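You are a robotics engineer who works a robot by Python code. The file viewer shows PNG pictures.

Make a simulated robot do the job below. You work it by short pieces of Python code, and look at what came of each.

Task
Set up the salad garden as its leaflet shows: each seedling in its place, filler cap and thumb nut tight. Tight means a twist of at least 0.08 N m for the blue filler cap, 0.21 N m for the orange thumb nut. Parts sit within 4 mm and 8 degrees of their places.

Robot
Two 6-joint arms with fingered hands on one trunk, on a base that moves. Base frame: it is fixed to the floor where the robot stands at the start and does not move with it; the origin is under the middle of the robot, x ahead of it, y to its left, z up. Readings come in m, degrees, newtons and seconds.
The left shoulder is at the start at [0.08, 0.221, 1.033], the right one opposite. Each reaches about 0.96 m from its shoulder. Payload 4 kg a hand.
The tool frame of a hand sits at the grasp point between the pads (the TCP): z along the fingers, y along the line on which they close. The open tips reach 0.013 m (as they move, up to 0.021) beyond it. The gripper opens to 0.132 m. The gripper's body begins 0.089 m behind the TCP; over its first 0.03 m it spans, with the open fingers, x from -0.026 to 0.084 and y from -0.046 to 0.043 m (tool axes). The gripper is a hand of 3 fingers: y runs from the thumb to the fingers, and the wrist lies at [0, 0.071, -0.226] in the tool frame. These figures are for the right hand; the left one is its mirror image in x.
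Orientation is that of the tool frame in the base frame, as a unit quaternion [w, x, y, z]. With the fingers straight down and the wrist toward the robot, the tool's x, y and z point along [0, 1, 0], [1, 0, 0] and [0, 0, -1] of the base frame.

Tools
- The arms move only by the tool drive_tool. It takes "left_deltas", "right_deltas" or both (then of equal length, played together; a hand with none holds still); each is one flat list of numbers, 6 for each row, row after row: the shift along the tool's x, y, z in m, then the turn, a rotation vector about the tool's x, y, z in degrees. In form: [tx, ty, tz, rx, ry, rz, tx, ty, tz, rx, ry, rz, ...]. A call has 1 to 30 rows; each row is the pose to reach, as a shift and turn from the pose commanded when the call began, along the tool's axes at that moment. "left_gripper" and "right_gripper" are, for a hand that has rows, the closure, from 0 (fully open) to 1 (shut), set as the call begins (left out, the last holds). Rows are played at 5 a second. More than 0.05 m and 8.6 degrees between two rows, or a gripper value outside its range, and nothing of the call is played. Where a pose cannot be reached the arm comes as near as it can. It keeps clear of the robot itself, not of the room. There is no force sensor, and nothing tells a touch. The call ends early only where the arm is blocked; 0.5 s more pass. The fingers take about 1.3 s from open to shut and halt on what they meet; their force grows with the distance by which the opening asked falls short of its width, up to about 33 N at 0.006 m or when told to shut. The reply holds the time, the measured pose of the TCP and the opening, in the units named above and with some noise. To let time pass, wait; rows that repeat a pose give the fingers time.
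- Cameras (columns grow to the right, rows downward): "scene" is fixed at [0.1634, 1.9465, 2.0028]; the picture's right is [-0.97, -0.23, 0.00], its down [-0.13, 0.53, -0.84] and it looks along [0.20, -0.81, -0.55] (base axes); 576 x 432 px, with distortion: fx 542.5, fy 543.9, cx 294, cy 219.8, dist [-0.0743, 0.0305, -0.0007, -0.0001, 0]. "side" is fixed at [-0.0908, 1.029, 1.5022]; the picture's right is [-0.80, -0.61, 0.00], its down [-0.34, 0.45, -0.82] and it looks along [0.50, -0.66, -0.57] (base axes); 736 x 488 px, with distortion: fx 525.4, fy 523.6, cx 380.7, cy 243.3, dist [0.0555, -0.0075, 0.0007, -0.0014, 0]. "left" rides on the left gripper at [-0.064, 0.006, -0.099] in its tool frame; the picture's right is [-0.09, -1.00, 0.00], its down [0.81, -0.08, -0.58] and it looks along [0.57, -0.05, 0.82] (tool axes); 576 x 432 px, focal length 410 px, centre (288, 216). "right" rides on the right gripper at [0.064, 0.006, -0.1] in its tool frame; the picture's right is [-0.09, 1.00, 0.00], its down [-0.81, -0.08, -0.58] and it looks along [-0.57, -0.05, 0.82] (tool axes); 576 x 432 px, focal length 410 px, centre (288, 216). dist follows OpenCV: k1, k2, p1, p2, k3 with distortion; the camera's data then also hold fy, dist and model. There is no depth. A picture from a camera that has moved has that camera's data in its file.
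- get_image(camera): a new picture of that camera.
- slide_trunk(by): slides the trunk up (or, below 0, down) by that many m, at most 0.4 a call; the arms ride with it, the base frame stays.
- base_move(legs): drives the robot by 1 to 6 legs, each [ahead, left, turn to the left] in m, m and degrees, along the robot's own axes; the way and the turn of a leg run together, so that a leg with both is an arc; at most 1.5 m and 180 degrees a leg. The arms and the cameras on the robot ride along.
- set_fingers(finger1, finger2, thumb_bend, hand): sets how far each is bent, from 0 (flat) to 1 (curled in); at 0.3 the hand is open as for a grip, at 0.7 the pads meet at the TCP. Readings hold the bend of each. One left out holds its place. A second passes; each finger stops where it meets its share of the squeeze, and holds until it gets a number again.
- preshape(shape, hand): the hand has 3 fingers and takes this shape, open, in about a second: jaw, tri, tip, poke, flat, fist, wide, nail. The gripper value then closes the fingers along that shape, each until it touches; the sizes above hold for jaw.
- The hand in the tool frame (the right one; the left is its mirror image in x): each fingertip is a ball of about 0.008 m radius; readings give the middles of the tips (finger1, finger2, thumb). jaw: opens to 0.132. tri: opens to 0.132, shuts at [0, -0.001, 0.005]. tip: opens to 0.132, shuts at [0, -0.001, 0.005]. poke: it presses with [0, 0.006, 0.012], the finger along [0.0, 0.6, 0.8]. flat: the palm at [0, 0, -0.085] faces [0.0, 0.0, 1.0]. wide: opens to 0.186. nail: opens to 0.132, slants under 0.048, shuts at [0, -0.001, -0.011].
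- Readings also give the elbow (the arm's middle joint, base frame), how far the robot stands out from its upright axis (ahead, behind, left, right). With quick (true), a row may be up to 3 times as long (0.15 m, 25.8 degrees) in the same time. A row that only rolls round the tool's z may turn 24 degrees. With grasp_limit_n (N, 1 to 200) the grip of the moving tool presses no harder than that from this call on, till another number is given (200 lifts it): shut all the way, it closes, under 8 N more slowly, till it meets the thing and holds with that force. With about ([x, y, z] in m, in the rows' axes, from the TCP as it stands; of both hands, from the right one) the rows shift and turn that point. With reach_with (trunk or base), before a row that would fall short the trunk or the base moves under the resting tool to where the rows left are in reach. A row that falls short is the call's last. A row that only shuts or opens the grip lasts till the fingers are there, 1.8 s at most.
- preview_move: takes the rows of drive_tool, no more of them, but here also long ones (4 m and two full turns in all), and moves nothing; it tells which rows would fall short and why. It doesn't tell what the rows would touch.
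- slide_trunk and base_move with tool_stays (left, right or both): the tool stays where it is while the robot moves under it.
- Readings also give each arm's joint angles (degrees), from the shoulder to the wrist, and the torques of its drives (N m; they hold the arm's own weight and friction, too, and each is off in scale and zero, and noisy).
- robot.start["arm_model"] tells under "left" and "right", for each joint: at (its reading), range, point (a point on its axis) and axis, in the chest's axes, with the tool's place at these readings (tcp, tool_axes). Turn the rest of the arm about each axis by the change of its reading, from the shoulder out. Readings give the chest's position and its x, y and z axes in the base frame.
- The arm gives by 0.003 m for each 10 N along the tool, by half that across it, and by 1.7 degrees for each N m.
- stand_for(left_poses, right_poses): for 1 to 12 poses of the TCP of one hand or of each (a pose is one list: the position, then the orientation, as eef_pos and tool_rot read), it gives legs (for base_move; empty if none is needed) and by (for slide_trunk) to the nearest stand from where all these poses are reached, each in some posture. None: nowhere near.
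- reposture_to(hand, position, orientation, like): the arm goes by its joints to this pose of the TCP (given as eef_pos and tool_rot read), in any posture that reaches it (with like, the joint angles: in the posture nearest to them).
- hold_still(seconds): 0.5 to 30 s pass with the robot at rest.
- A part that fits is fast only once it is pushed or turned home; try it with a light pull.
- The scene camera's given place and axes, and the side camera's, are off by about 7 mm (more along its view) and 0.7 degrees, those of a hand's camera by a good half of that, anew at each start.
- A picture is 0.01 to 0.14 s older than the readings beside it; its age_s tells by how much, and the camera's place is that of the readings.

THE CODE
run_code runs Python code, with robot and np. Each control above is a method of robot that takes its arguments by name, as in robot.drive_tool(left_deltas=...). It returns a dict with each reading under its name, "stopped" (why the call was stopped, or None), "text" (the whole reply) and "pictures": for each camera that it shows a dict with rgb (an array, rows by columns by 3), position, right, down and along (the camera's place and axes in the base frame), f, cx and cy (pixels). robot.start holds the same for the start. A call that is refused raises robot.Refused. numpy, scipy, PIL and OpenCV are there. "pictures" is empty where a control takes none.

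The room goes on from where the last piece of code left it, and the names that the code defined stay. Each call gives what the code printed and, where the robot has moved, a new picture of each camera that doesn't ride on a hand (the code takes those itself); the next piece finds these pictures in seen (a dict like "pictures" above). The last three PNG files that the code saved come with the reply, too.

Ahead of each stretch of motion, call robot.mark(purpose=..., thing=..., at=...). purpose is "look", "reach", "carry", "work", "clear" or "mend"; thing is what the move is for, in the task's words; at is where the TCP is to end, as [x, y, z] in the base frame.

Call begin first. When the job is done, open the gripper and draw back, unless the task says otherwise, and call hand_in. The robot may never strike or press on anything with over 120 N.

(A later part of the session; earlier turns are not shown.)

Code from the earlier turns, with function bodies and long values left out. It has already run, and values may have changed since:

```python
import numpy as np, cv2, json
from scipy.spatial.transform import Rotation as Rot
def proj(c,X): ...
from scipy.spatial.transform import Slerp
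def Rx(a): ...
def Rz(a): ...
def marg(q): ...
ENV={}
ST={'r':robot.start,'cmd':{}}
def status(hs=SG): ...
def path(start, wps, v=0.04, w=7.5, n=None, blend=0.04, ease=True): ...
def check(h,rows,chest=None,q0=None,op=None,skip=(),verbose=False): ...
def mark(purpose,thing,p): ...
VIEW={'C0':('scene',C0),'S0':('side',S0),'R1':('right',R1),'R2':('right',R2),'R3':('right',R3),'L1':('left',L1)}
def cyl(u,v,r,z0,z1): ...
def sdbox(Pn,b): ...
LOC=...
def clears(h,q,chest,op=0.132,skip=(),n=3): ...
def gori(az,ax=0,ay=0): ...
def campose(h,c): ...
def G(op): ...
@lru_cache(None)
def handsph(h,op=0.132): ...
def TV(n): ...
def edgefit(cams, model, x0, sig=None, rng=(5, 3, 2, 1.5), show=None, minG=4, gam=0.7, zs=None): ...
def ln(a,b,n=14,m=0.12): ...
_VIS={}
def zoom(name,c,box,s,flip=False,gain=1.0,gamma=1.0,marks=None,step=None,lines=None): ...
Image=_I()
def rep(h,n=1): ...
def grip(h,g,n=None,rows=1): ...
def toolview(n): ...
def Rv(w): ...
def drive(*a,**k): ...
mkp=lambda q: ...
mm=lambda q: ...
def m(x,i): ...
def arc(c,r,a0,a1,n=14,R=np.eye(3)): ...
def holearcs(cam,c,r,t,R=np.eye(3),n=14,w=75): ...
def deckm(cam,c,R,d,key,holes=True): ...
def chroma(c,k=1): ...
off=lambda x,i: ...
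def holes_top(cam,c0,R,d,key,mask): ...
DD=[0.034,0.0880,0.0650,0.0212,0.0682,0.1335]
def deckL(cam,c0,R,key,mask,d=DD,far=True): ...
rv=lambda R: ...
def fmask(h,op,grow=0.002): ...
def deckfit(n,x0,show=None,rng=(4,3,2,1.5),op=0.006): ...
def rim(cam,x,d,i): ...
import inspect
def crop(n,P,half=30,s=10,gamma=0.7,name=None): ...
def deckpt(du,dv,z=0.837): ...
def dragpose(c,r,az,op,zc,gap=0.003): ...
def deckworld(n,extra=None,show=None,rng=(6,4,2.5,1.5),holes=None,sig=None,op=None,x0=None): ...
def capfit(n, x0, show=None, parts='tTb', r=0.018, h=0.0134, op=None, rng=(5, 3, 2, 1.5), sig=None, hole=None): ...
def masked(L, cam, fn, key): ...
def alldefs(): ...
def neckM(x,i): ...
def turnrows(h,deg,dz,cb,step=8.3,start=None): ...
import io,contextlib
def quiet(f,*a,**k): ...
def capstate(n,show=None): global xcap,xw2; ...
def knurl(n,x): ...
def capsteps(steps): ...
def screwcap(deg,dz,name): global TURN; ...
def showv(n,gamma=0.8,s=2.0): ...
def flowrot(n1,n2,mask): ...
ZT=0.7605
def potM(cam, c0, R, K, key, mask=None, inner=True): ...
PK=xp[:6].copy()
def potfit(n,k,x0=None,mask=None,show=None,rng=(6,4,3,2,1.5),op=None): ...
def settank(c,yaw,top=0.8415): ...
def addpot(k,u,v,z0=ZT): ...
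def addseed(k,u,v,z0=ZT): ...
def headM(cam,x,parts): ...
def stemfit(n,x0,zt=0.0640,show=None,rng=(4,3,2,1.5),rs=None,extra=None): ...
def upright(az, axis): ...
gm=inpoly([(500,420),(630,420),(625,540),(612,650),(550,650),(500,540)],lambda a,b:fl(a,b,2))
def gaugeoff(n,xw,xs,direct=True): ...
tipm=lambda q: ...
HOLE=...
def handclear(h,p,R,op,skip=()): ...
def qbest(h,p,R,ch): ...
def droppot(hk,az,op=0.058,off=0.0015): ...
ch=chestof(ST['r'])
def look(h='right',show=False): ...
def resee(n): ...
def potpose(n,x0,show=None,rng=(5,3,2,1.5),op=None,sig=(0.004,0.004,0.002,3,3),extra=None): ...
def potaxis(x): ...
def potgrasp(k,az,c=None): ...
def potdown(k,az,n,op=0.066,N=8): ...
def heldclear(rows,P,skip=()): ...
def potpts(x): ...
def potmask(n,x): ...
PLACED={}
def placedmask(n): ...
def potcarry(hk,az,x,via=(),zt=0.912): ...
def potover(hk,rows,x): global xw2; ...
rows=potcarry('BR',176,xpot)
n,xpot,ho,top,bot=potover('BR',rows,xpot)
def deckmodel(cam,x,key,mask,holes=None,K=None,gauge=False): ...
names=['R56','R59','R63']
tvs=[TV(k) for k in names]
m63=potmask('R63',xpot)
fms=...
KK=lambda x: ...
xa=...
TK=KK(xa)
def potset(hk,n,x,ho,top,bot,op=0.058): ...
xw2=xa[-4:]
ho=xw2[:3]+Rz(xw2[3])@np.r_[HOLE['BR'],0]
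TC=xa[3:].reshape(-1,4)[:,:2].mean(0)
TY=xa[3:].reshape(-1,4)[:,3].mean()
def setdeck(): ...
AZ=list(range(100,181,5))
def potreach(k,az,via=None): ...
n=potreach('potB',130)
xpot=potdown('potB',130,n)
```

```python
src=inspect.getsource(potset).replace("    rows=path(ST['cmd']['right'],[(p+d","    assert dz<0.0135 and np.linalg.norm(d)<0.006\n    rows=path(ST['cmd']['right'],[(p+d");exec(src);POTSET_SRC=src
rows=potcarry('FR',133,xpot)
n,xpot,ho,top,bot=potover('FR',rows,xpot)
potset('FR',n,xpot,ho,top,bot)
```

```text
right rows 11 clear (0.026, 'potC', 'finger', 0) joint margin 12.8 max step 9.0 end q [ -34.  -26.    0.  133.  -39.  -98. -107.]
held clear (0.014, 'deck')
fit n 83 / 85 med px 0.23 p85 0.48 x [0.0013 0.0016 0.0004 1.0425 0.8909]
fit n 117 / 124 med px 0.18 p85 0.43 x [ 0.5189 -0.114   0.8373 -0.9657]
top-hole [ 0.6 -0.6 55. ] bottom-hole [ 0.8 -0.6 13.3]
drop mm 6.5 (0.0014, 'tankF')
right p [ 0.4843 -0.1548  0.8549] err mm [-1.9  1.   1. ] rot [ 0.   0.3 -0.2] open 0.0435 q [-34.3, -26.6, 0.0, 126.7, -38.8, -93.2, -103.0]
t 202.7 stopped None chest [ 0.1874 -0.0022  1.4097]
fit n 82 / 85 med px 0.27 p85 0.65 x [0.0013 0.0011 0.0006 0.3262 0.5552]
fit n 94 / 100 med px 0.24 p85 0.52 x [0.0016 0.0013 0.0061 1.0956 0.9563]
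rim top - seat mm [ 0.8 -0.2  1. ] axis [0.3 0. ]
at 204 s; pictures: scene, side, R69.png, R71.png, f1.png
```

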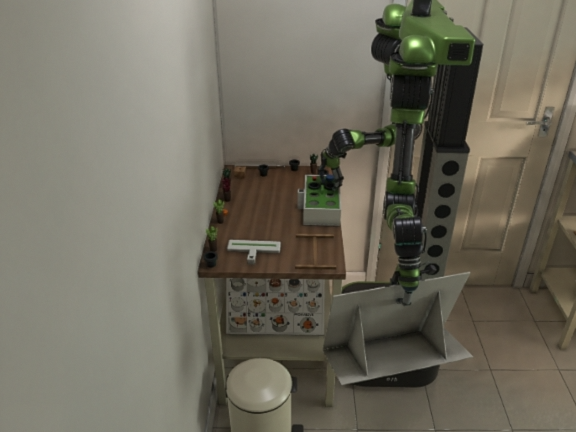

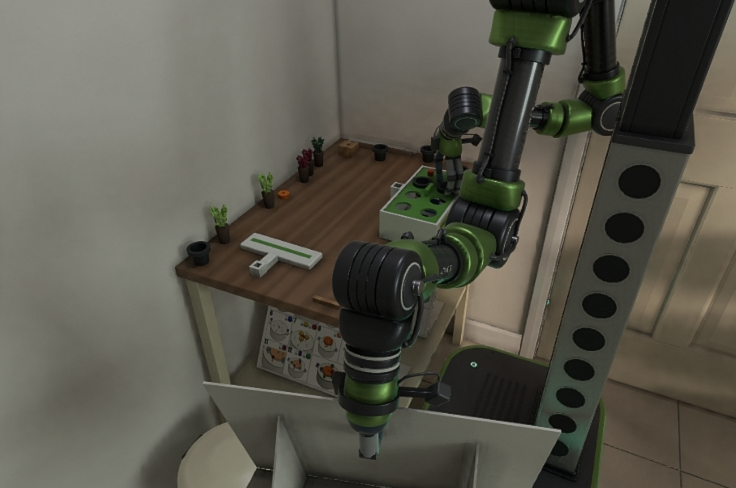

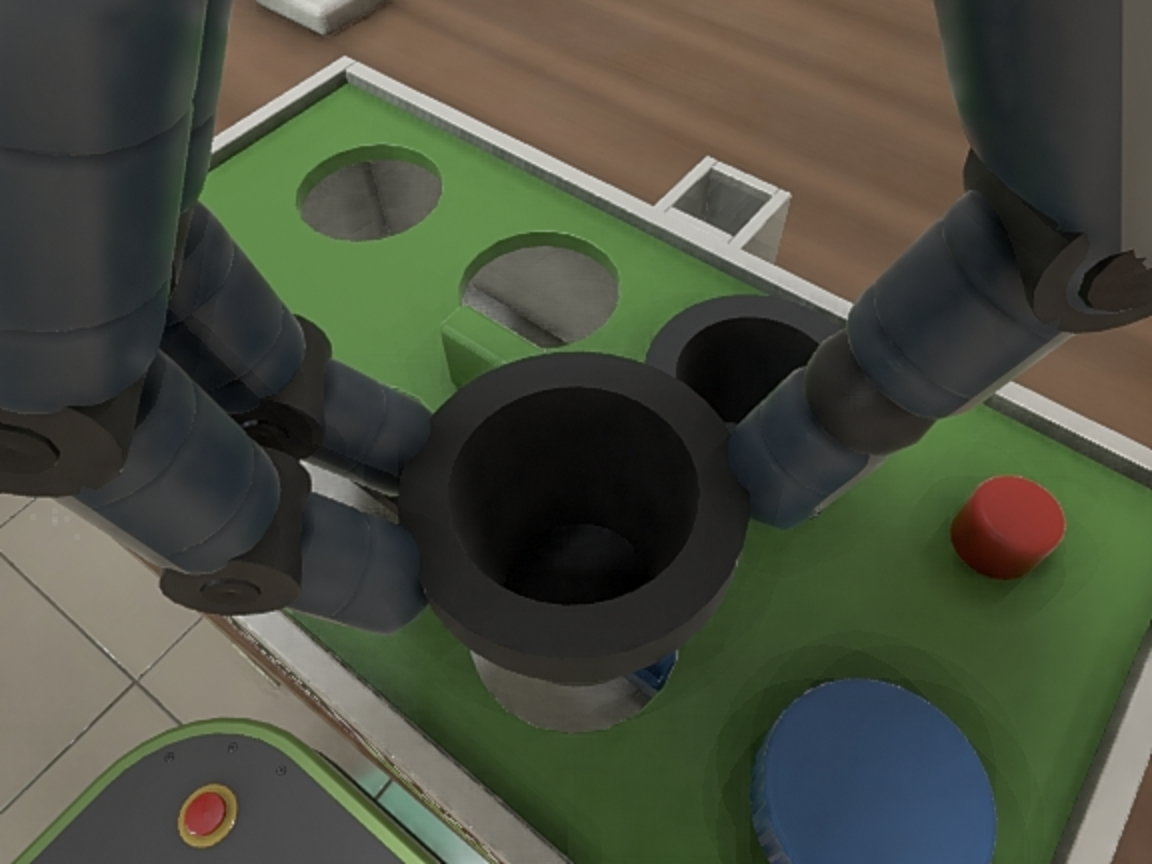

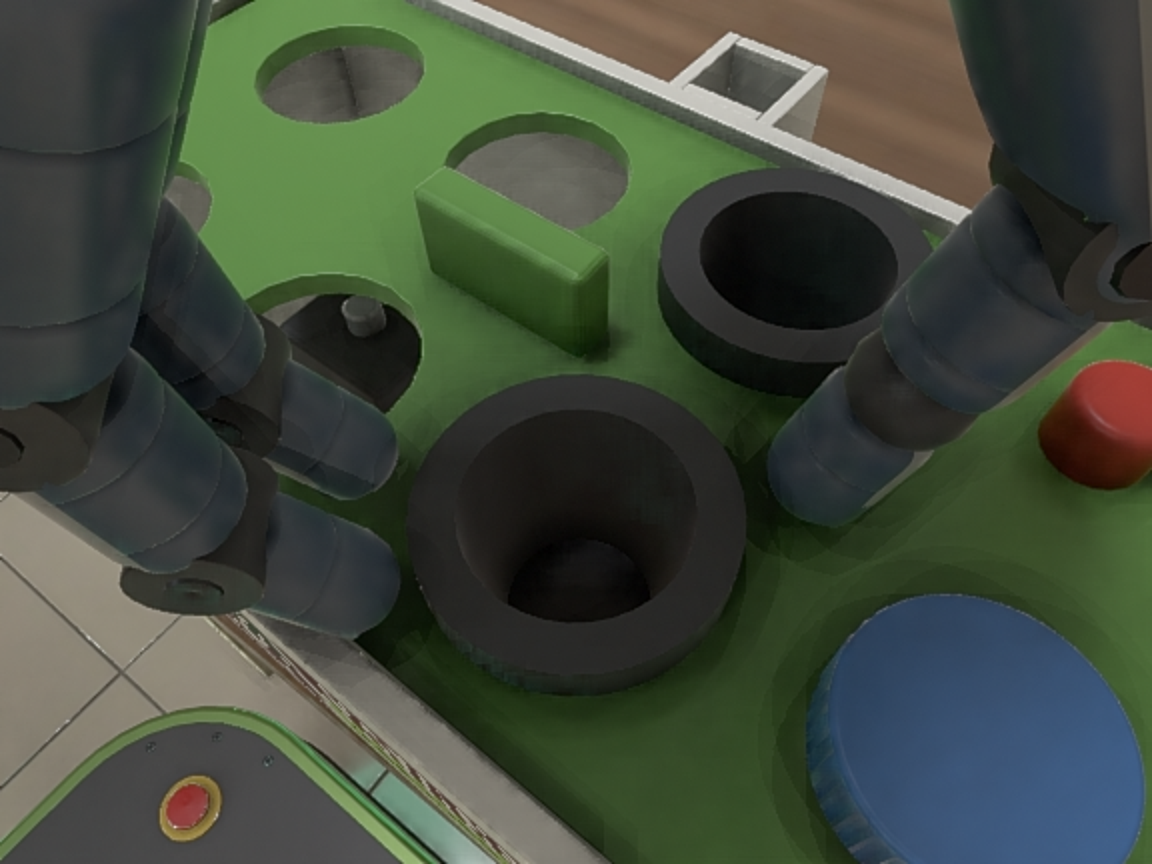

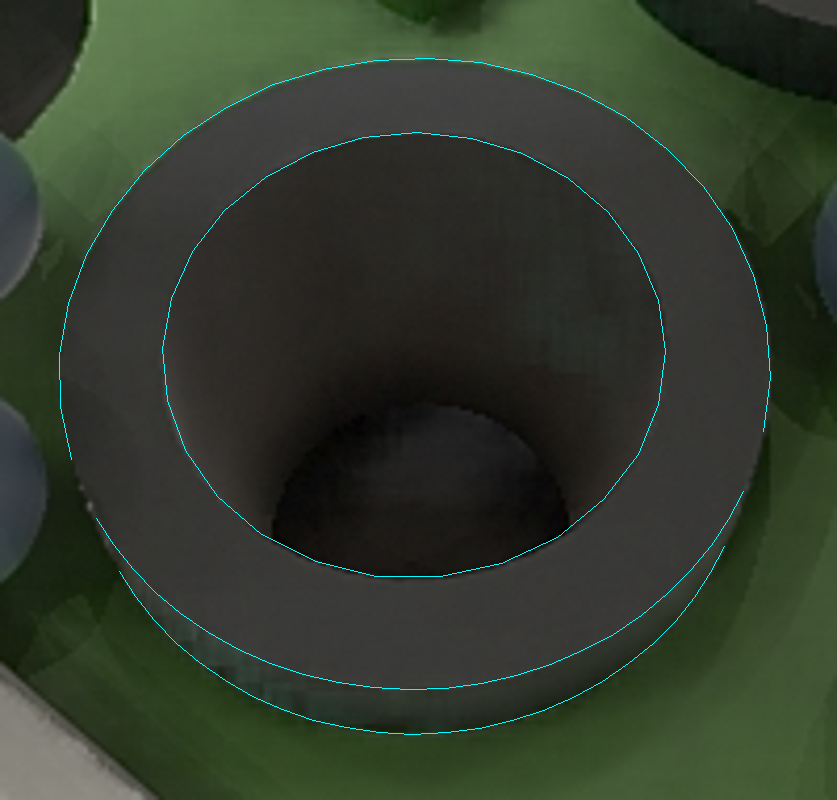

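```python
_edgefit=edgefit
def edgefit(cams,model,x0,sig=None,rng=(5,3,2,1.5),show=None,minG=4,gam=0.7,zs=None):
    return _edgefit(cams,model,x0,sig=sig,rng=rng,show=(show if SHOWFIT or show!='f1.png' else None),minG=minG,gam=gam,zs=zs)
SHOWFIT=False
def showv(n,gamma=0.8,s=1.75): zoom('last.png',VIEW[n][1],(0,0,576,432),s,flip=True,gamma=gamma)
TC=0.5*(TC+xw2[:2]);setdeck()
n=potreach('potC',122)
xpot=potdown('potC',122,n)
rows=potcarry('BM',130,xpot)
n,xpot,ho,top,bot=potover('BM',rows,xpot)
potset('BM',n,xpot,ho,top,bot)
```

```text
right rows 12 clear (0.016, 'pFR', 'finger', 0) joint margin 15.3 max step 8.6 end q [  13.   17.    0.   81.  -29.  -70. -132.]
fit n 43 / 100 med px 0.73 p85 1.22 x [ 0.7807 -0.3913]
potC [ 0.7807 -0.3913] was (0.782, -0.392)
right rows 4 clear (0.015, 'mast', 'finger', 3) joint margin 41.1 max step 2.5 end q [  13.   17.    0.   74.  -31.  -64. -128.]
fit n 38 / 100 med px 0.5 p85 1.2 x [-0.0004  0.0009  0.0011  1.6579 -0.1973]
opening 0.0426 tips [[0.012, 0.0288, 0.0049], [-0.0121, 0.0307, 0.0049], [-0.0001, -0.0297, 0.0042]]
fit n 40 / 88 med px 0.36 p85 1.11 x [-0.0008  0.0006  0.002   5.2969 -1.9471]
right rows 13 clear (0.031, 'handle', 'finger', 12) joint margin 11.8 max step 7.3 end q [ -33.  -11.    0.  123.  -35. -103. -106.]
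held clear (0.013, 'handle')
fit n 46 / 99 med px 0.39 p85 0.91 x [-0.0007  0.001   0.0013  9.1763 -2.4616]
fit n 65 / 67 med px 0.19 p85 0.51 x [ 0.5167 -0.1148  0.8367 -0.8892]
top-hole [-1.4 -0.3 59.5] bottom-hole [ 0.2 -2.6 17.9]
drop mm 6.5 (0.0013, 'deck')
right p [ 0.5509 -0.0929  0.8552] err mm [ 0.5 -0.5  0.5] rot [ 0.4 -0.1  0.1] open 0.0357 q [-33.3, -13.1, 0.0, 117.8, -34.3, -96.7, -102.1]
t 215.4 stopped None chest [ 0.1876 -0.0029  1.4097]
fit n 39 / 93 med px 0.56 p85 1.08 x [-0.0015  0.0006  0.0021  9.4712 -2.0557]
fit n 92 / 100 med px 0.23 p85 0.51 x [-0.0009 -0.      0.0079  5.3532 -1.9226]
rim top - seat mm [-1.   0.8 -0.1] axis [0.3 0. ]
at 217 s; pictures: scene, side, last.png
```

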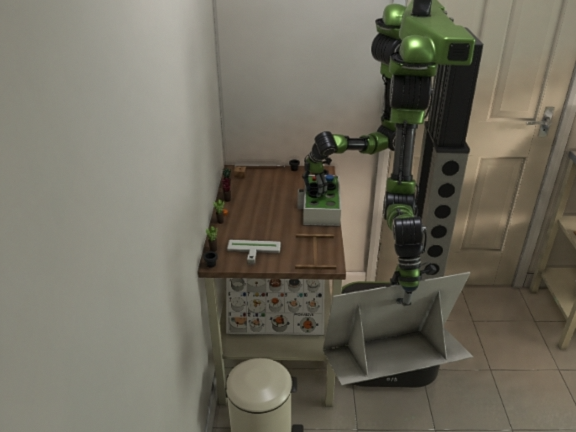

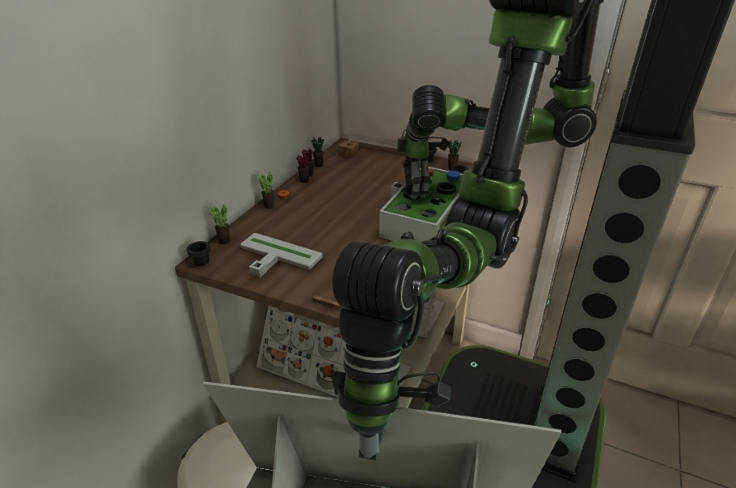

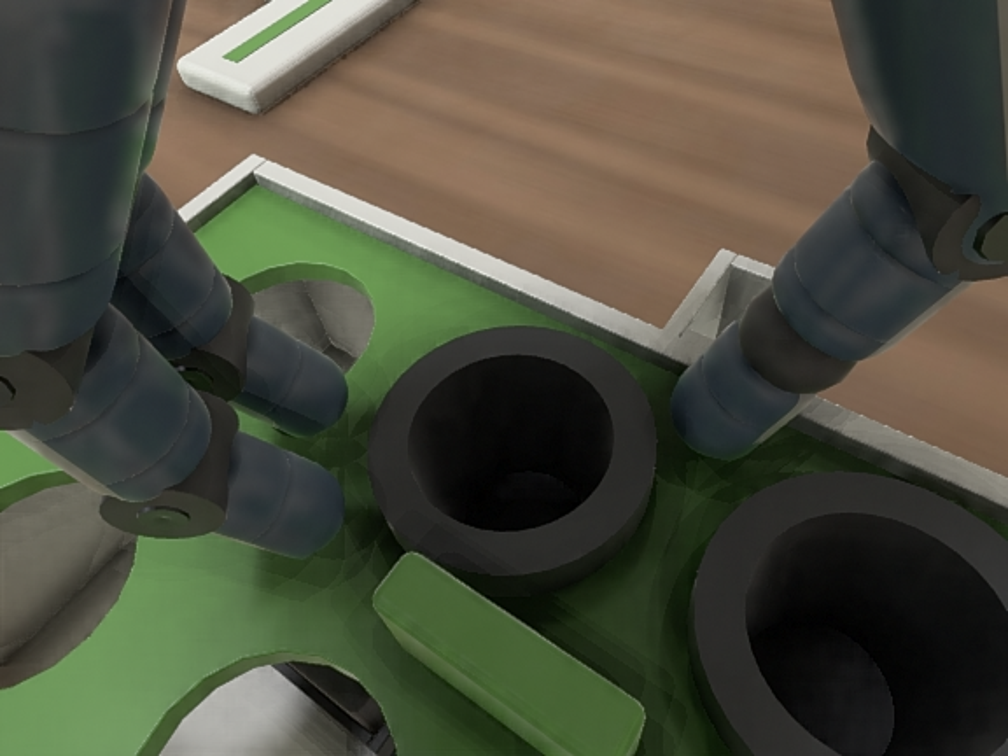

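```python
def sheet(ns,box=(130,50,450,330),s=1.5,name='sheet.png',cols=3,gamma=0.65):
    T=[zoom('/tmp/_t.png',VIEW[k][1],box,s,flip=True,gamma=gamma) for k in ns];w,h=T[0].size;rows_=(len(T)+cols-1)//cols
    im=Image.new('RGB',(w*cols,h*rows_))
    for i,t in enumerate(T):im.paste(t,(w*(i%cols),h*(i//cols)))
    im.save(name)
print(list(VIEW)[-7:]);sheet(list(VIEW)[-6:])
```

```text
['R71', 'R72', 'R73', 'R74', 'R75', 'R76', 'R77']
at 217 s; pictures: sheet.png
```

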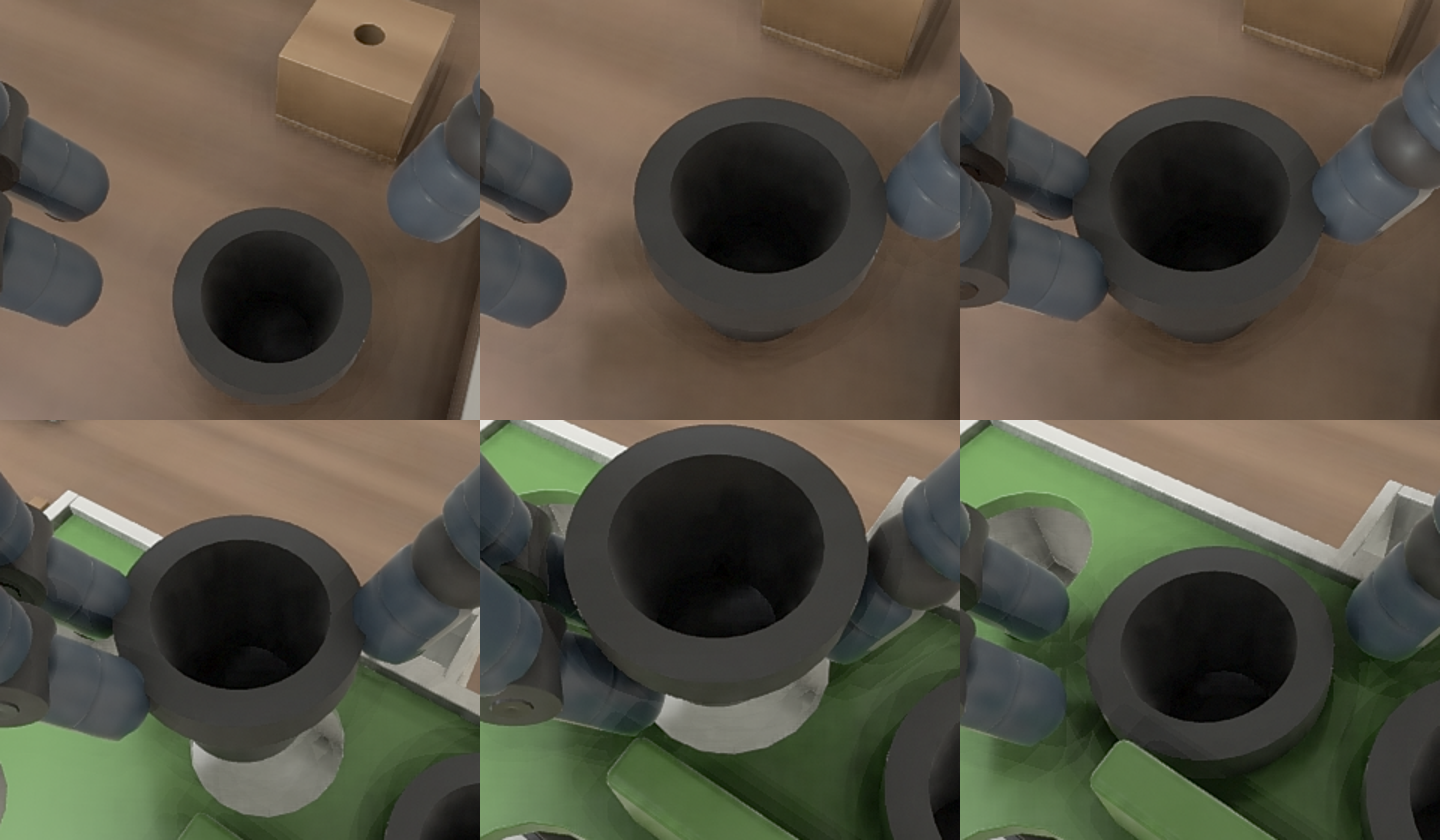

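```python
FIT={}
def edgefit(cams,model,x0,sig=None,rng=(5,3,2,1.5),show=None,minG=4,gam=0.7,zs=None):
    buf=io.StringIO()
    with contextlib.redirect_stdout(buf): x=_edgefit(cams,model,x0,sig=sig,rng=rng,show=(show if SHOWFIT or show!='f1.png' else None),minG=minG,gam=gam,zs=zs)
    t=buf.getvalue().split();FIT.update(n=int(t[2]),N=int(t[4]),med=float(t[7]),p85=float(t[9]));print(buf.getvalue(),end='');return x
def goodfit(fr=0.8,p85=0.8): return FIT['n']>=fr*FIT['N'] and FIT['p85']<=p85
def multi(f,x0,steps,fr=0.8,p85=0.8):
    # repeat a fit from shifted starts until it is good
    best=None
    for d in steps:
        x=np.array(x0,float);x[:len(d)]+=d
        try:x=quiet(f,x)
        except Exception as e: continue
        sc=FIT['n']/FIT['N']-0.3*FIT['p85']
        if best is None or sc>best[0]:best=(sc,x,dict(FIT))
        if goodfit(fr,p85):break
    FIT.update(best[2]);print('fit',FIT,best[1].round(4));assert goodfit(fr,p85),'poor fit';return best[1]
GRID=sorted([(a*0.003,b*0.003) for a in range(-4,5) for b in range(-4,5)],key=lambda d:np.hypot(*d))
_potfit,_potpose=potfit,potpose
def potfit(n,k,**kw): return multi(lambda x:_potfit(n,k,x0=x,**kw),LOC[k],GRID)
def potpose(n,x0,**kw): return multi(lambda x:_potpose(n,x,**kw),x0,GRID[:25])
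print(potfit('R72','potC',op=0.058))
print(potpose('R75',[-0.003,-0.002,0,3,0],op=0.043))
print(deckworld('R77',extra=placedmask('R77'),x0=np.r_[TC,0.837,TY],holes=[(0,0),(1,0),(1,1)],sig=[0.003,0.003,0.001,0.5]))
```

```text
fit {'n': 99, 'N': 100, 'med': 0.31, 'p85': 0.72} [ 0.7867 -0.3961]
[ 0.7867 -0.3961]
fit {'n': 88, 'N': 94, 'med': 0.19, 'p85': 0.41} [-0.005   0.0013  0.0015  0.9642 -1.2646]
[-0.005   0.0013  0.0015  0.9642 -1.2646]
fit n 59 / 59 med px 0.2 p85 0.44 x [ 0.5173 -0.1131  0.8357 -0.7531]
[ 0.5173 -0.1131  0.8357 -0.7531]
at 217 s; pictures: none, as the robot has not moved
```

```python
p0,R0=ST['cmd']['right'];pg,Rg=potgrasp('potF',92)
n=potreach('potF',92,via=[(np.r_[p0[:2],0.893],gori(130,2,0)),((0.535,-0.22,0.90),gori(116)),((0.51,-0.335,0.875),gori(96))])
xpot=potdown('potF',92,n)
p0,R0=ST['cmd']['right']
rows=potcarry('BL',136,xpot,via=[(np.r_[p0[:2]+[0.003,0.01],0.893],gori(100)),((0.53,-0.21,0.92),gori(120)),((0.548,-0.05,0.915),gori(135))])
```

```text
right rows 9 clear (0.015, 'pBM', 'finger', 0) joint margin 11.0 max step 9.0 end q [  16.  -21.    0.  122.  -38.  -87. -111.]
fit {'n': 99, 'N': 100, 'med': 0.21, 'p85': 0.49} [ 0.5075 -0.3592]
potF [ 0.5075 -0.3592] was (0.507, -0.359)
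right rows 4 clear (0.012, 'kale2_lv', 'finger', 2) joint margin 26.9 max step 2.4 end q [  16.  -21.    0.  114.  -38.  -81. -106.]
fit {'n': 99, 'N': 100, 'med': 0.19, 'p85': 0.33} [-0.0012 -0.0005  0.0023 -0.0141  0.1183]
opening 0.0449 tips [[0.0118, 0.0299, 0.0052], [-0.0119, 0.0315, 0.0051], [0.0, -0.0308, 0.0038]]
fit {'n': 88, 'N': 90, 'med': 0.22, 'p85': 0.45} [-0.0014  0.0019  0.0016  0.4781  0.8285]
right rows 12 clear (0.015, 'kale2_lv', 'finger', 0) joint margin 7.6 max step 8.9 end q [ -45.   -4.    0.  116.  -42. -106. -105.]
held clear (0.014, 'deck')
at 222 s; pictures: scene, side, last.png
```

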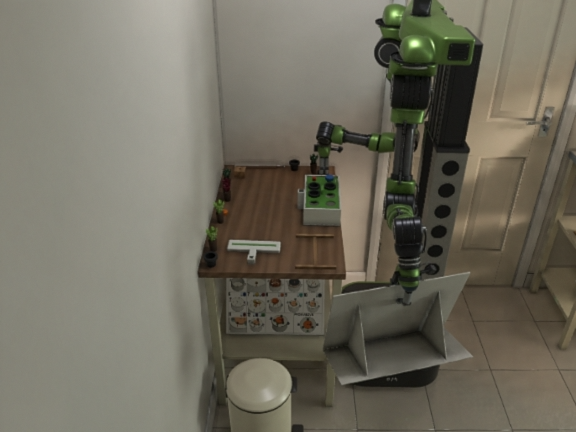

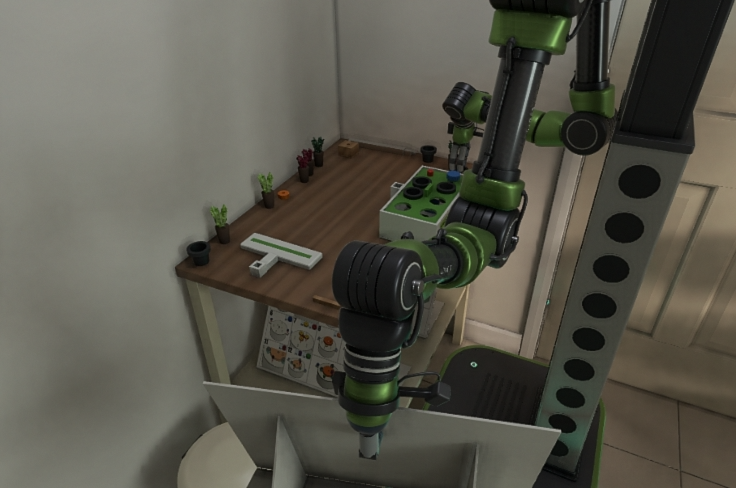

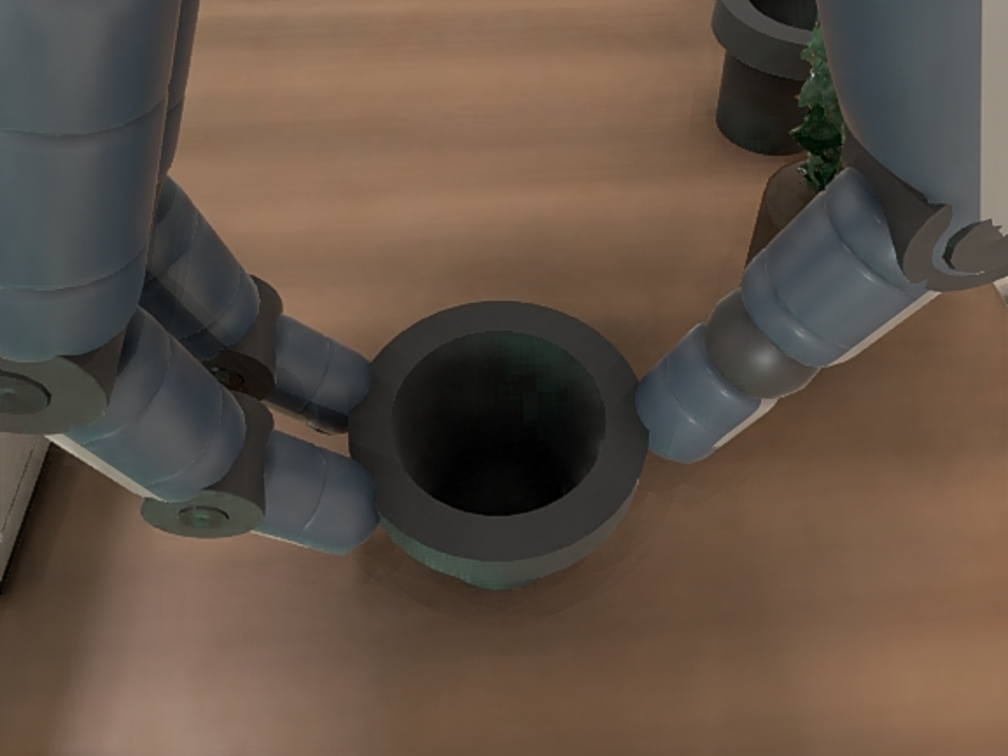

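```python
n,xpot,ho,top,bot=potover('BL',rows,xpot);assert goodfit(0.8,0.9)
potset('BL',n,xpot,ho,top,bot)
```

```text
fit {'n': 82, 'N': 83, 'med': 0.23, 'p85': 0.47} [-0.0018  0.0017  0.0019  0.3885  1.0202]
fit n 39 / 43 med px 0.34 p85 0.79 x [ 0.5179 -0.1125  0.8356 -0.2   ]
top-hole [-0.3 -0.8 57.5] bottom-hole [-0.3 -0.8 15.7]
drop mm 3.0 (0.0013, 'tankB')
right p [ 0.552  -0.0288  0.8513] err mm [-0.2 -1.7 -0.6] rot [ 0.1 -0.   0.1] open 0.0445 q [-45.7, -6.0, 0.0, 110.0, -40.4, -101.5, -99.5]
t 226.6 stopped None chest [ 0.1885 -0.0021  1.4099]
fit {'n': 81, 'N': 83, 'med': 0.23, 'p85': 0.55} [-0.0019  0.0017  0.0019  0.4333  1.152 ]
fit {'n': 102, 'N': 108, 'med': 0.21, 'p85': 0.48} [-0.002   0.0014  0.005   0.6046  1.3534]
rim top - seat mm [-2.6  0.5  0.8] axis [0.3 0.3]
at 228 s; pictures: scene, side, last.png
```

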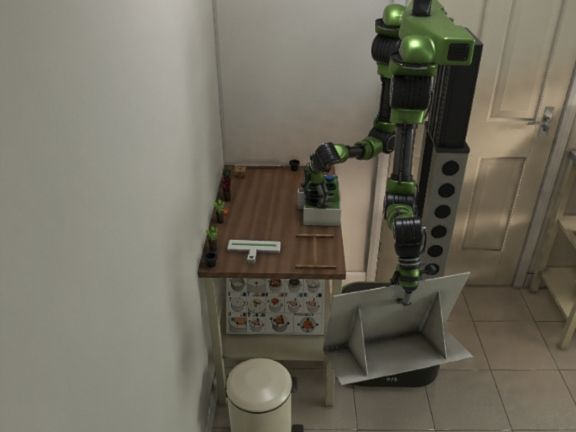

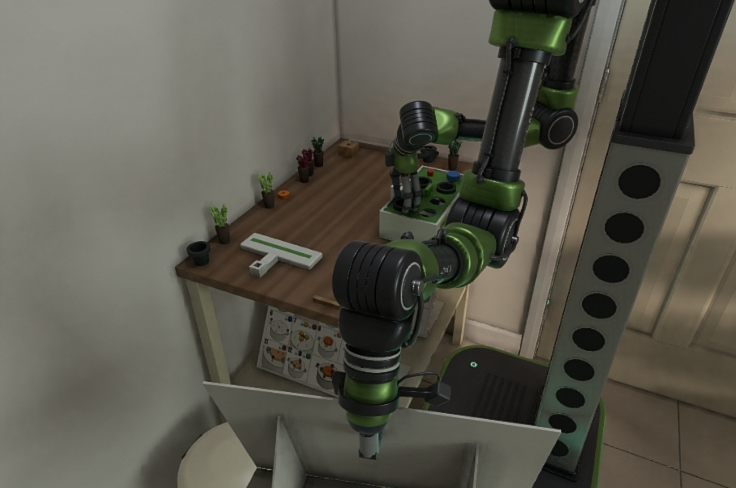

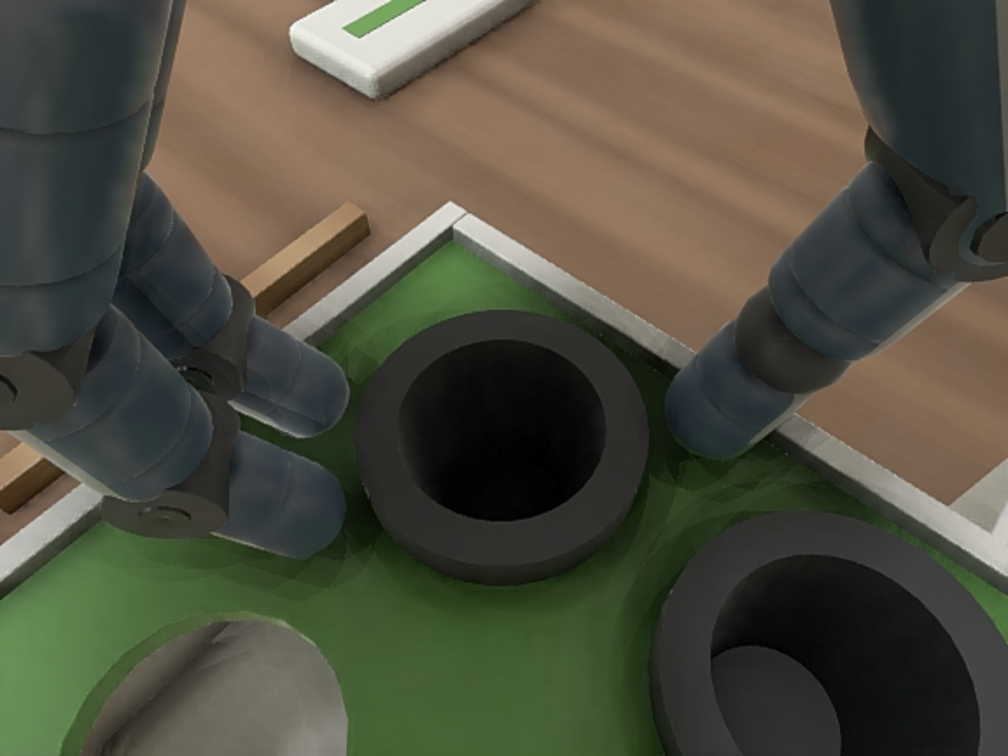

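```python
for nn in ('R60','R78'):
    try: print(nn,multi(lambda x:_potfit(nn,'potD',x0=x,op=0.025 if nn=='R60' else 0.058),LOC['potD'],GRID[:25],fr=0.7))
    except Exception as e: print(nn,e)
def pinchpose(c,az,ax=0,ay=0,off=0.0225,depth=0.0045,ztop=None):
    R=gori(az,ax,ay);return np.r_[c,(ZT+PK[5] if ztop is None else ztop)-depth]+gori(az)[:,1]*off-R@[0,0,0.0047],R
def tubeclear(p,R,op,c,ztop=None):
    H=handsph('right',round(op,3))[14:];P=H[:,:3]@R.T+p;zt=ZT+PK[5] if ztop is None else ztop
    d=np.c_[np.abs(np.hypot(*(P[:,:2]-c).T)-0.0221)-0.0038,P[:,2]-zt];d=np.linalg.norm(np.maximum(d,0),axis=1)+np.minimum(d.max(1),0)-H[:,3]
    return [round(float(d[i:j].min())*1000,1) for i,j in((0,22),(32,33),(22,32))]
cD=np.array(LOC['potD'])
for az,ax in((110,0),(118,0),(118,4),(125,4)):
    for op,off in((0.012,0.022),(0.014,0.022),(0.016,0.023)):
        p,R=pinchpose(cD,az,ax,0,off);q=qbest('right',p,R,ch);print(az,ax,op,off,tubeclear(p,R,op,cD),clears('right',q,ch,op,('potD','potD_b'),2),round(marg(q)))
for az in(125,135,145,155,165,175):
    for dz in np.arange(0,0.03,0.001):
        p,R=pinchpose(deckpt(*HOLE['FM'])[:2],az,0,0,0.021,ztop=0.847+dz)
        if handclear('right',p,R,0.012)[0]>0.0012:break
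    print(az,round(dz*1000),round(marg(qbest('right',p+[0,0,0.05],R,ch))))
```

```text
fit {'n': 22, 'N': 114, 'med': 0.19, 'p85': 0.54} [ 0.6439 -0.4548]
R60 poor fit
fit {'n': 114, 'N': 125, 'med': 0.2, 'p85': 0.51} [ 0.6425 -0.4542]
R78 [ 0.6425 -0.4542]
110 0 0.012 0.022 [3.8, 3.1, 3.1] [(0.004, 'rwall', 'finger'), (0.033, 'kale2_lv', 'finger')] 44
110 0 0.014 0.022 [4.8, 4.1, 2.8] [(0.004, 'rwall', 'finger'), (0.033, 'kale2_lv', 'finger')] 44
110 0 0.016 0.023 [6.7, 4.1, 3.1] [(0.005, 'rwall', 'finger'), (0.033, 'kale2_lv', 'finger')] 44
118 0 0.012 0.022 [3.8, 3.1, 3.1] [(0.006, 'rwall', 'finger'), (0.024, 'kale2_lv', 'finger')] 35
118 0 0.014 0.022 [4.8, 4.1, 2.8] [(0.005, 'rwall', 'finger'), (0.024, 'kale2_lv', 'finger')] 35
118 0 0.016 0.023 [6.7, 4.1, 3.1] [(0.006, 'rwall', 'finger'), (0.024, 'kale2_lv', 'finger')] 35
118 4 0.012 0.022 [3.8, 3.1, 5.5] [(0.009, 'rwall', 'finger'), (0.024, 'kale2_lv', 'finger')] 38
118 4 0.014 0.022 [4.8, 4.1, 5.3] [(0.008, 'rwall', 'finger'), (0.024, 'kale2_lv', 'finger')] 38
118 4 0.016 0.023 [6.7, 4.1, 5.7] [(0.009, 'rwall', 'finger'), (0.024, 'kale2_lv', 'finger')] 38
125 4 0.012 0.022 [3.8, 3.1, 5.5] [(0.01, 'rwall', 'cam'), (0.016, 'kale2_lv', 'finger')] 29
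125 4 0.014 0.022 [4.8, 4.1, 5.3] [(0.01, 'rwall', 'finger'), (0.016, 'kale2_lv', 'finger')] 29
125 4 0.016 0.023 [6.7, 4.1, 5.7] [(0.01, 'rwall', 'finger'), (0.016, 'kale2_lv', 'finger')] 29
125 7 -2
135 9 4
145 9 11
155 9 13
165 9 12
175 9 10
at 228 s; pictures: none, as the robot has not moved
```

```python
LOC['potD']=(0.6425,-0.4542);addpot('potD',*LOC['potD'])
pg,Rg=pinchpose(np.array(LOC['potD']),120,3);p0,R0=ST['cmd']['right'];ph=pg+[-0.003,0.008,0.048]
rows=path((p0,R0),[(np.r_[p0[:2],0.893],gori(137,2,0)),((0.60,-0.25,0.90),gori(128)),(ph+[-0.003,0.02,0.02],Rg),(ph,Rg)],v=0.044,blend=0.02);check('right',rows,skip=('deck',))
mark('reach','pot',pg);drive(right=rows);n=look();c=potfit(n,'potD');resee(n)
pg,Rg=pinchpose(c,120,3);p0=ST['cmd']['right'][0]
rows=[(p0+(pg+[0,0,0.03]-p0)*s,Rg) for s in(0.35,0.8)]+[(pg+[0,0,z],Rg) for z in(0.024,0.012,0.004,0)]
check('right',rows,op=0.015,skip=('potD','potD_b'));drive(right=rows,rg=G(0.015));status(['right']);print(ST['r']['right_fingertips'])
n=look(show=True);p,R=campose('right',VIEW[n][1]);x=potpose(n,np.r_[R.T@(np.r_[c,ZT+PK[5]]-p),-3,0],sig=(0.004,0.004,0.002,0.5,0.5))
```

```text
right rows 12 clear (0.011, 'rwall', 'finger', 11) joint margin 11.2 max step 8.4 end q [  23.   -5.    0.  108.  -26.  -68. -140.]
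fit {'n': 95, 'N': 97, 'med': 0.29, 'p85': 0.65} [ 0.6427 -0.4548]
right rows 6 clear (0.008, 'rwall', 'finger', 2) joint margin 31.8 max step 2.0 end q [  24.   -5.    0.   99.  -28.  -61. -137.]
right p [ 0.6322 -0.4361  0.8002] err mm [ 0.9 -1.  -2.3] rot [ 0.2  0.2 -0.1] open 0.0173 q [24.1, -4.8, 0.0, 99.5, -27.3, -60.9, -137.4]
t 232.7 stopped None chest [ 0.1888 -0.0029  1.4099]
[[0.0119, 0.0159, 0.0051], [-0.012, 0.0158, 0.0048], [0.0003, -0.017, 0.0044]]
fit {'n': 99, 'N': 103, 'med': 0.22, 'p85': 0.43} [-0.0004 -0.0226  0.     -2.979  -0.1214]
at 233 s; pictures: scene, side, last.png
```

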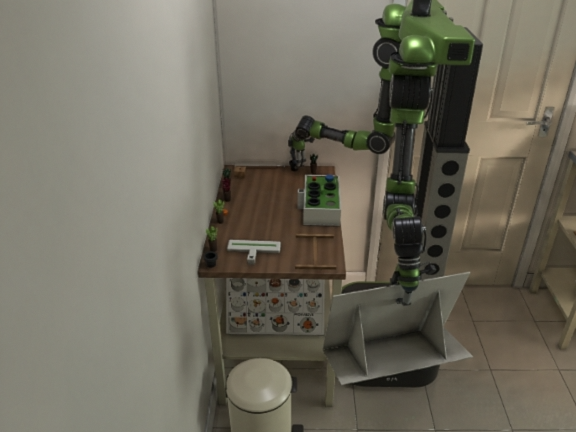

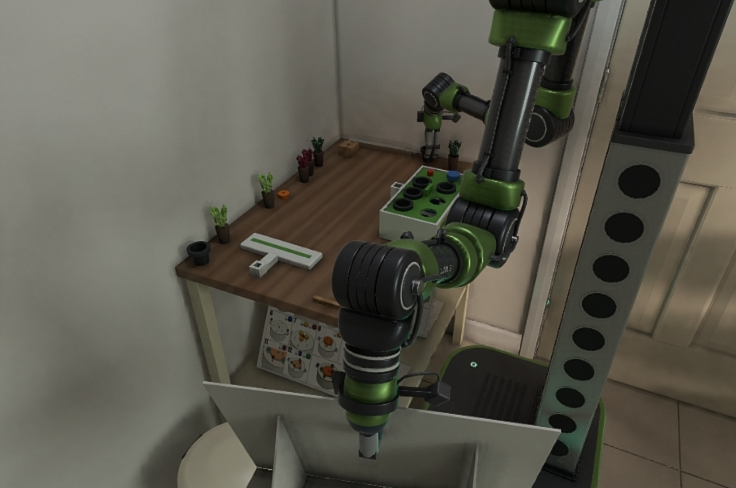

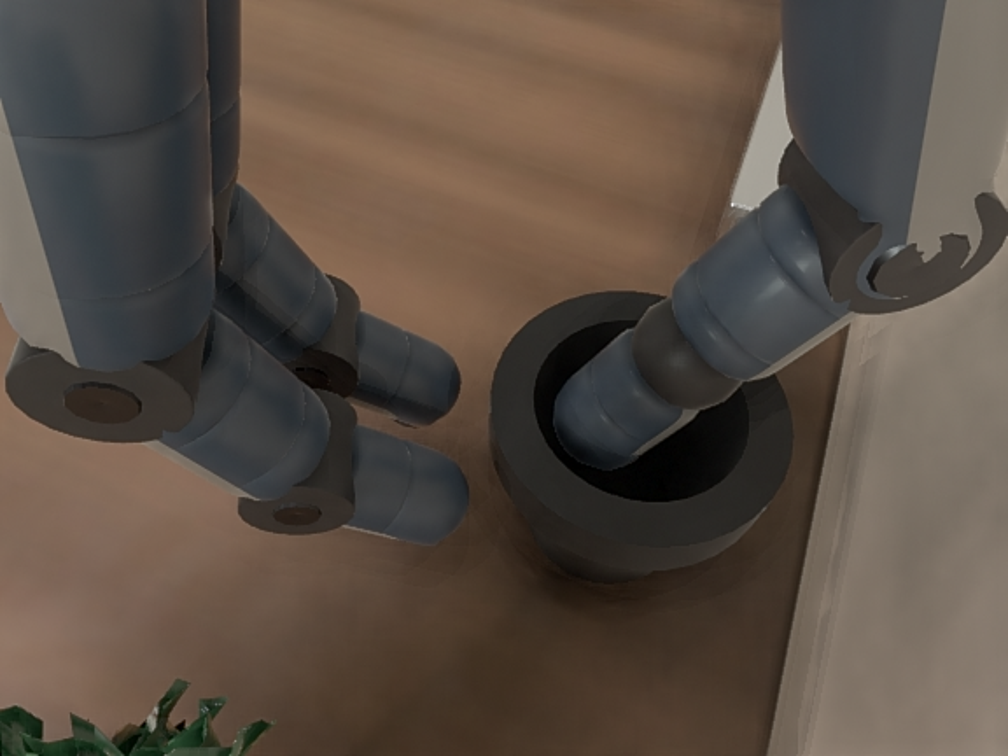

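```python
r=grip('right',1.0,8);n=look(show=True);xpot=potpose(n,x+[0,0.001,0,0,0]);ENV.pop('potD');ENV.pop('potD_b')
rows=potcarry('FM',150,xpot)
```

```text
opening 0.0038 tips [[0.0123, 0.0082, 0.0046], [-0.012, 0.0078, 0.0043], [0.0, -0.0109, 0.0029]]
fit {'n': 82, 'N': 89, 'med': 0.25, 'p85': 0.66} [-0.0004 -0.0212 -0.0023  1.2792 -0.6355]
right rows 13 clear (0.013, 'rwall', 'finger', 0) joint margin 10.4 max step 10.6 end q [ -51.  -24.    0.  131.  -39.  -98. -107.]
held clear (0.009, 'handle')
at 234 s; pictures: scene, side, last.png
```

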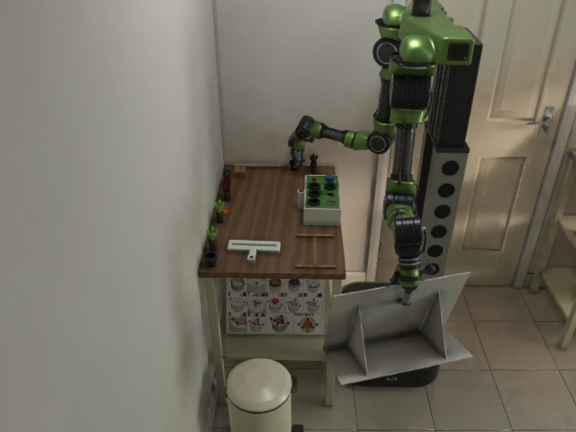

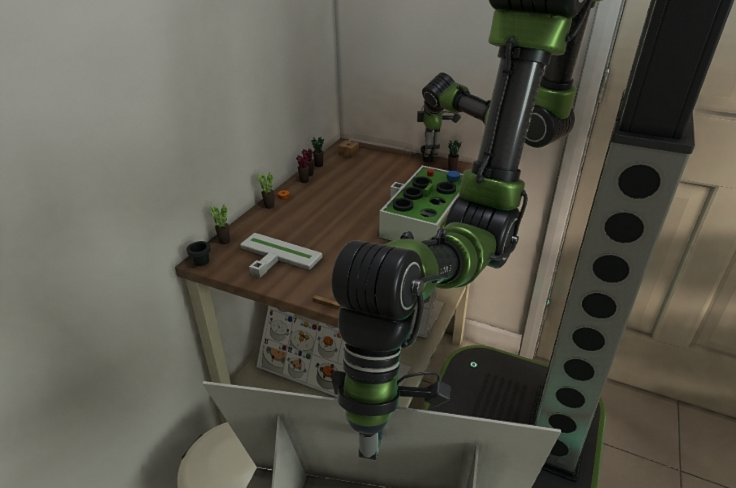

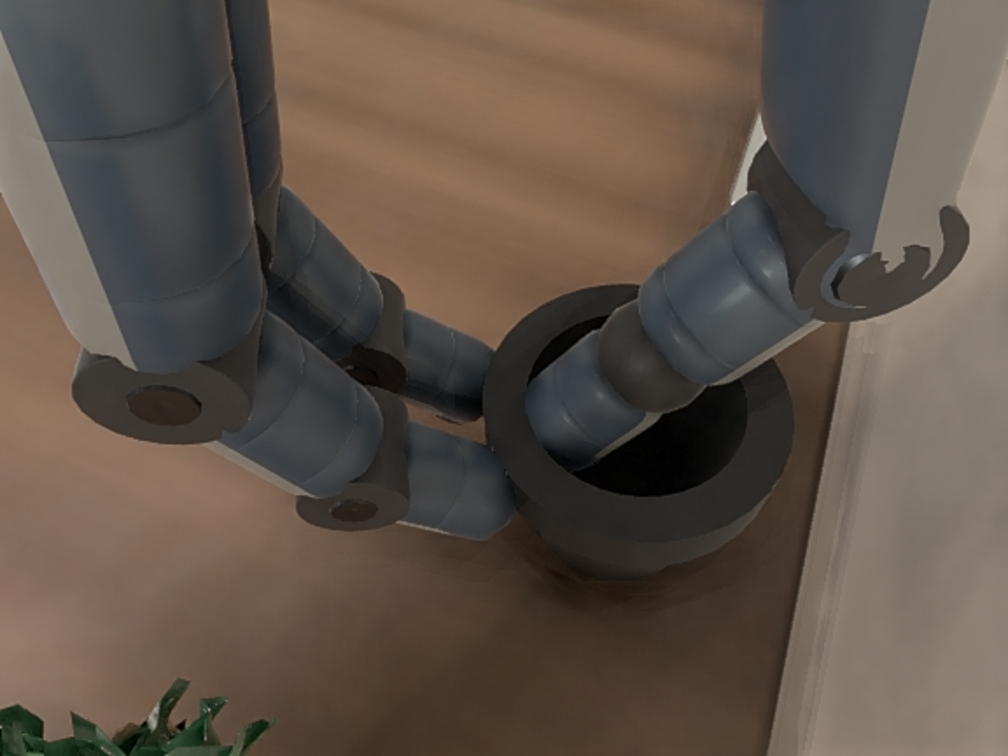

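```python
rows=potcarry('FM',150,xpot,zt=0.922)
n,xpot,ho,top,bot=potover('FM',rows,xpot);print(ST['r']['right_fingertips'])
```

```text
right rows 13 clear (0.013, 'rwall', 'finger', 0) joint margin 9.1 max step 11.0 end q [ -51.  -24.    0.  131.  -39.  -98. -107.]
held clear (0.01, 'handle')
fit {'n': 86, 'N': 89, 'med': 0.21, 'p85': 0.4} [-0.0005 -0.0214 -0.0023  1.4966 -0.5821]
fit n 52 / 55 med px 0.25 p85 0.71 x [ 0.517  -0.1137  0.8369 -1.1188]
top-hole [ 0.5  1.1 56.5] bottom-hole [ 0.8  0.9 14.7]
[[0.0114, 0.0074, 0.0055], [-0.0119, 0.0073, 0.0043], [0.0, -0.0109, 0.0029]]
at 237 s; pictures: scene, side, last.png
```

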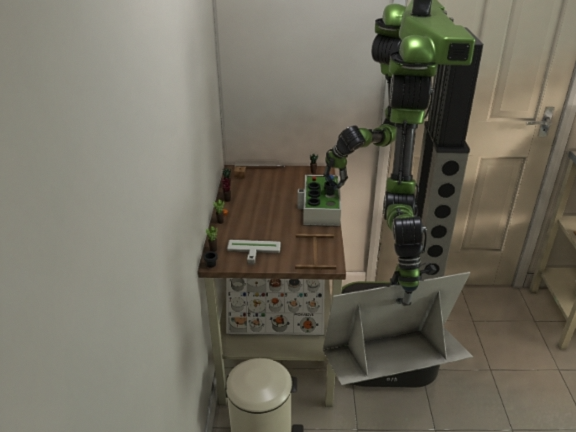

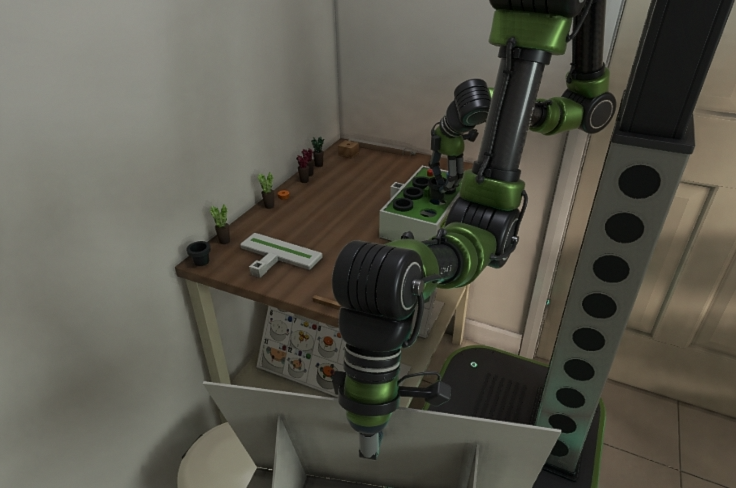

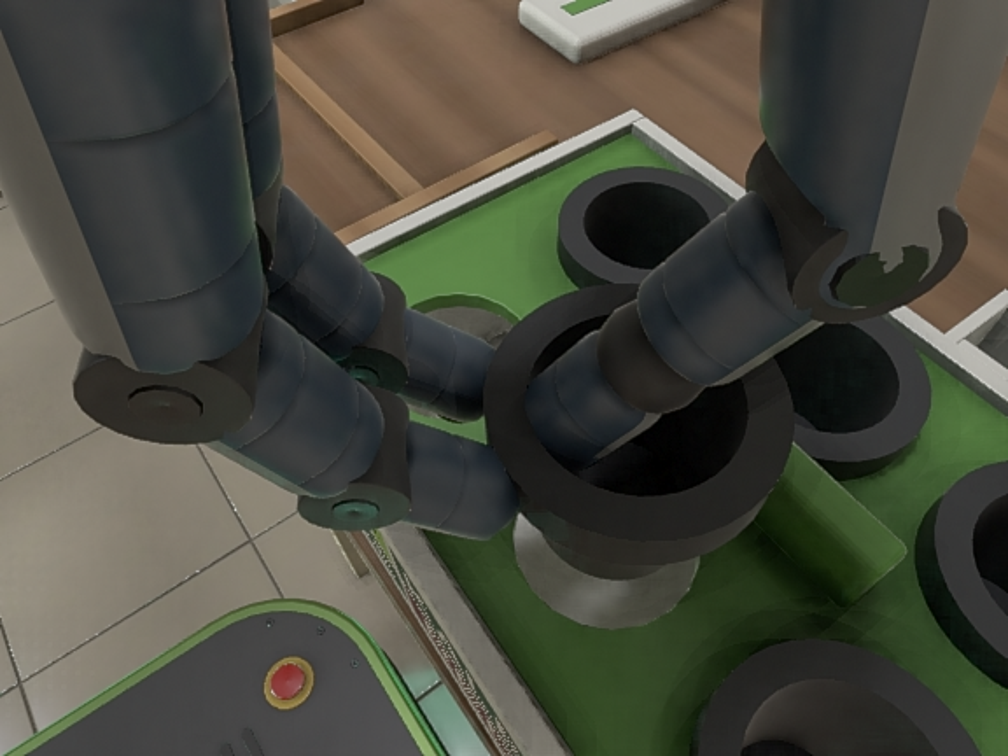

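```python
potset('FM',n,xpot,ho,top,bot,op=0.012)
```

```text
drop mm 10.5 (0.0014, 'tankF')
right p [ 0.4637 -0.0803  0.8557] err mm [-0.9 -0.6  0.1] rot [-0.1  0.2 -0. ] open 0.0036 q [-51.1, -24.6, 0.0, 125.9, -38.2, -93.1, -103.3]
t 238.6 stopped None chest [ 0.1882 -0.0015  1.4092]
fit {'n': 78, 'N': 89, 'med': 0.28, 'p85': 0.61} [-0.0006 -0.0215 -0.0021  1.8157 -0.1423]
fit {'n': 92, 'N': 98, 'med': 0.3, 'p85': 0.63} [-0.0014 -0.0216  0.0073  2.2067 -0.209 ]
rim top - seat mm [-0.2 -0.1 -0.1] axis [ 0.9 -0.3]
at 240 s; pictures: scene, side, last.png
```

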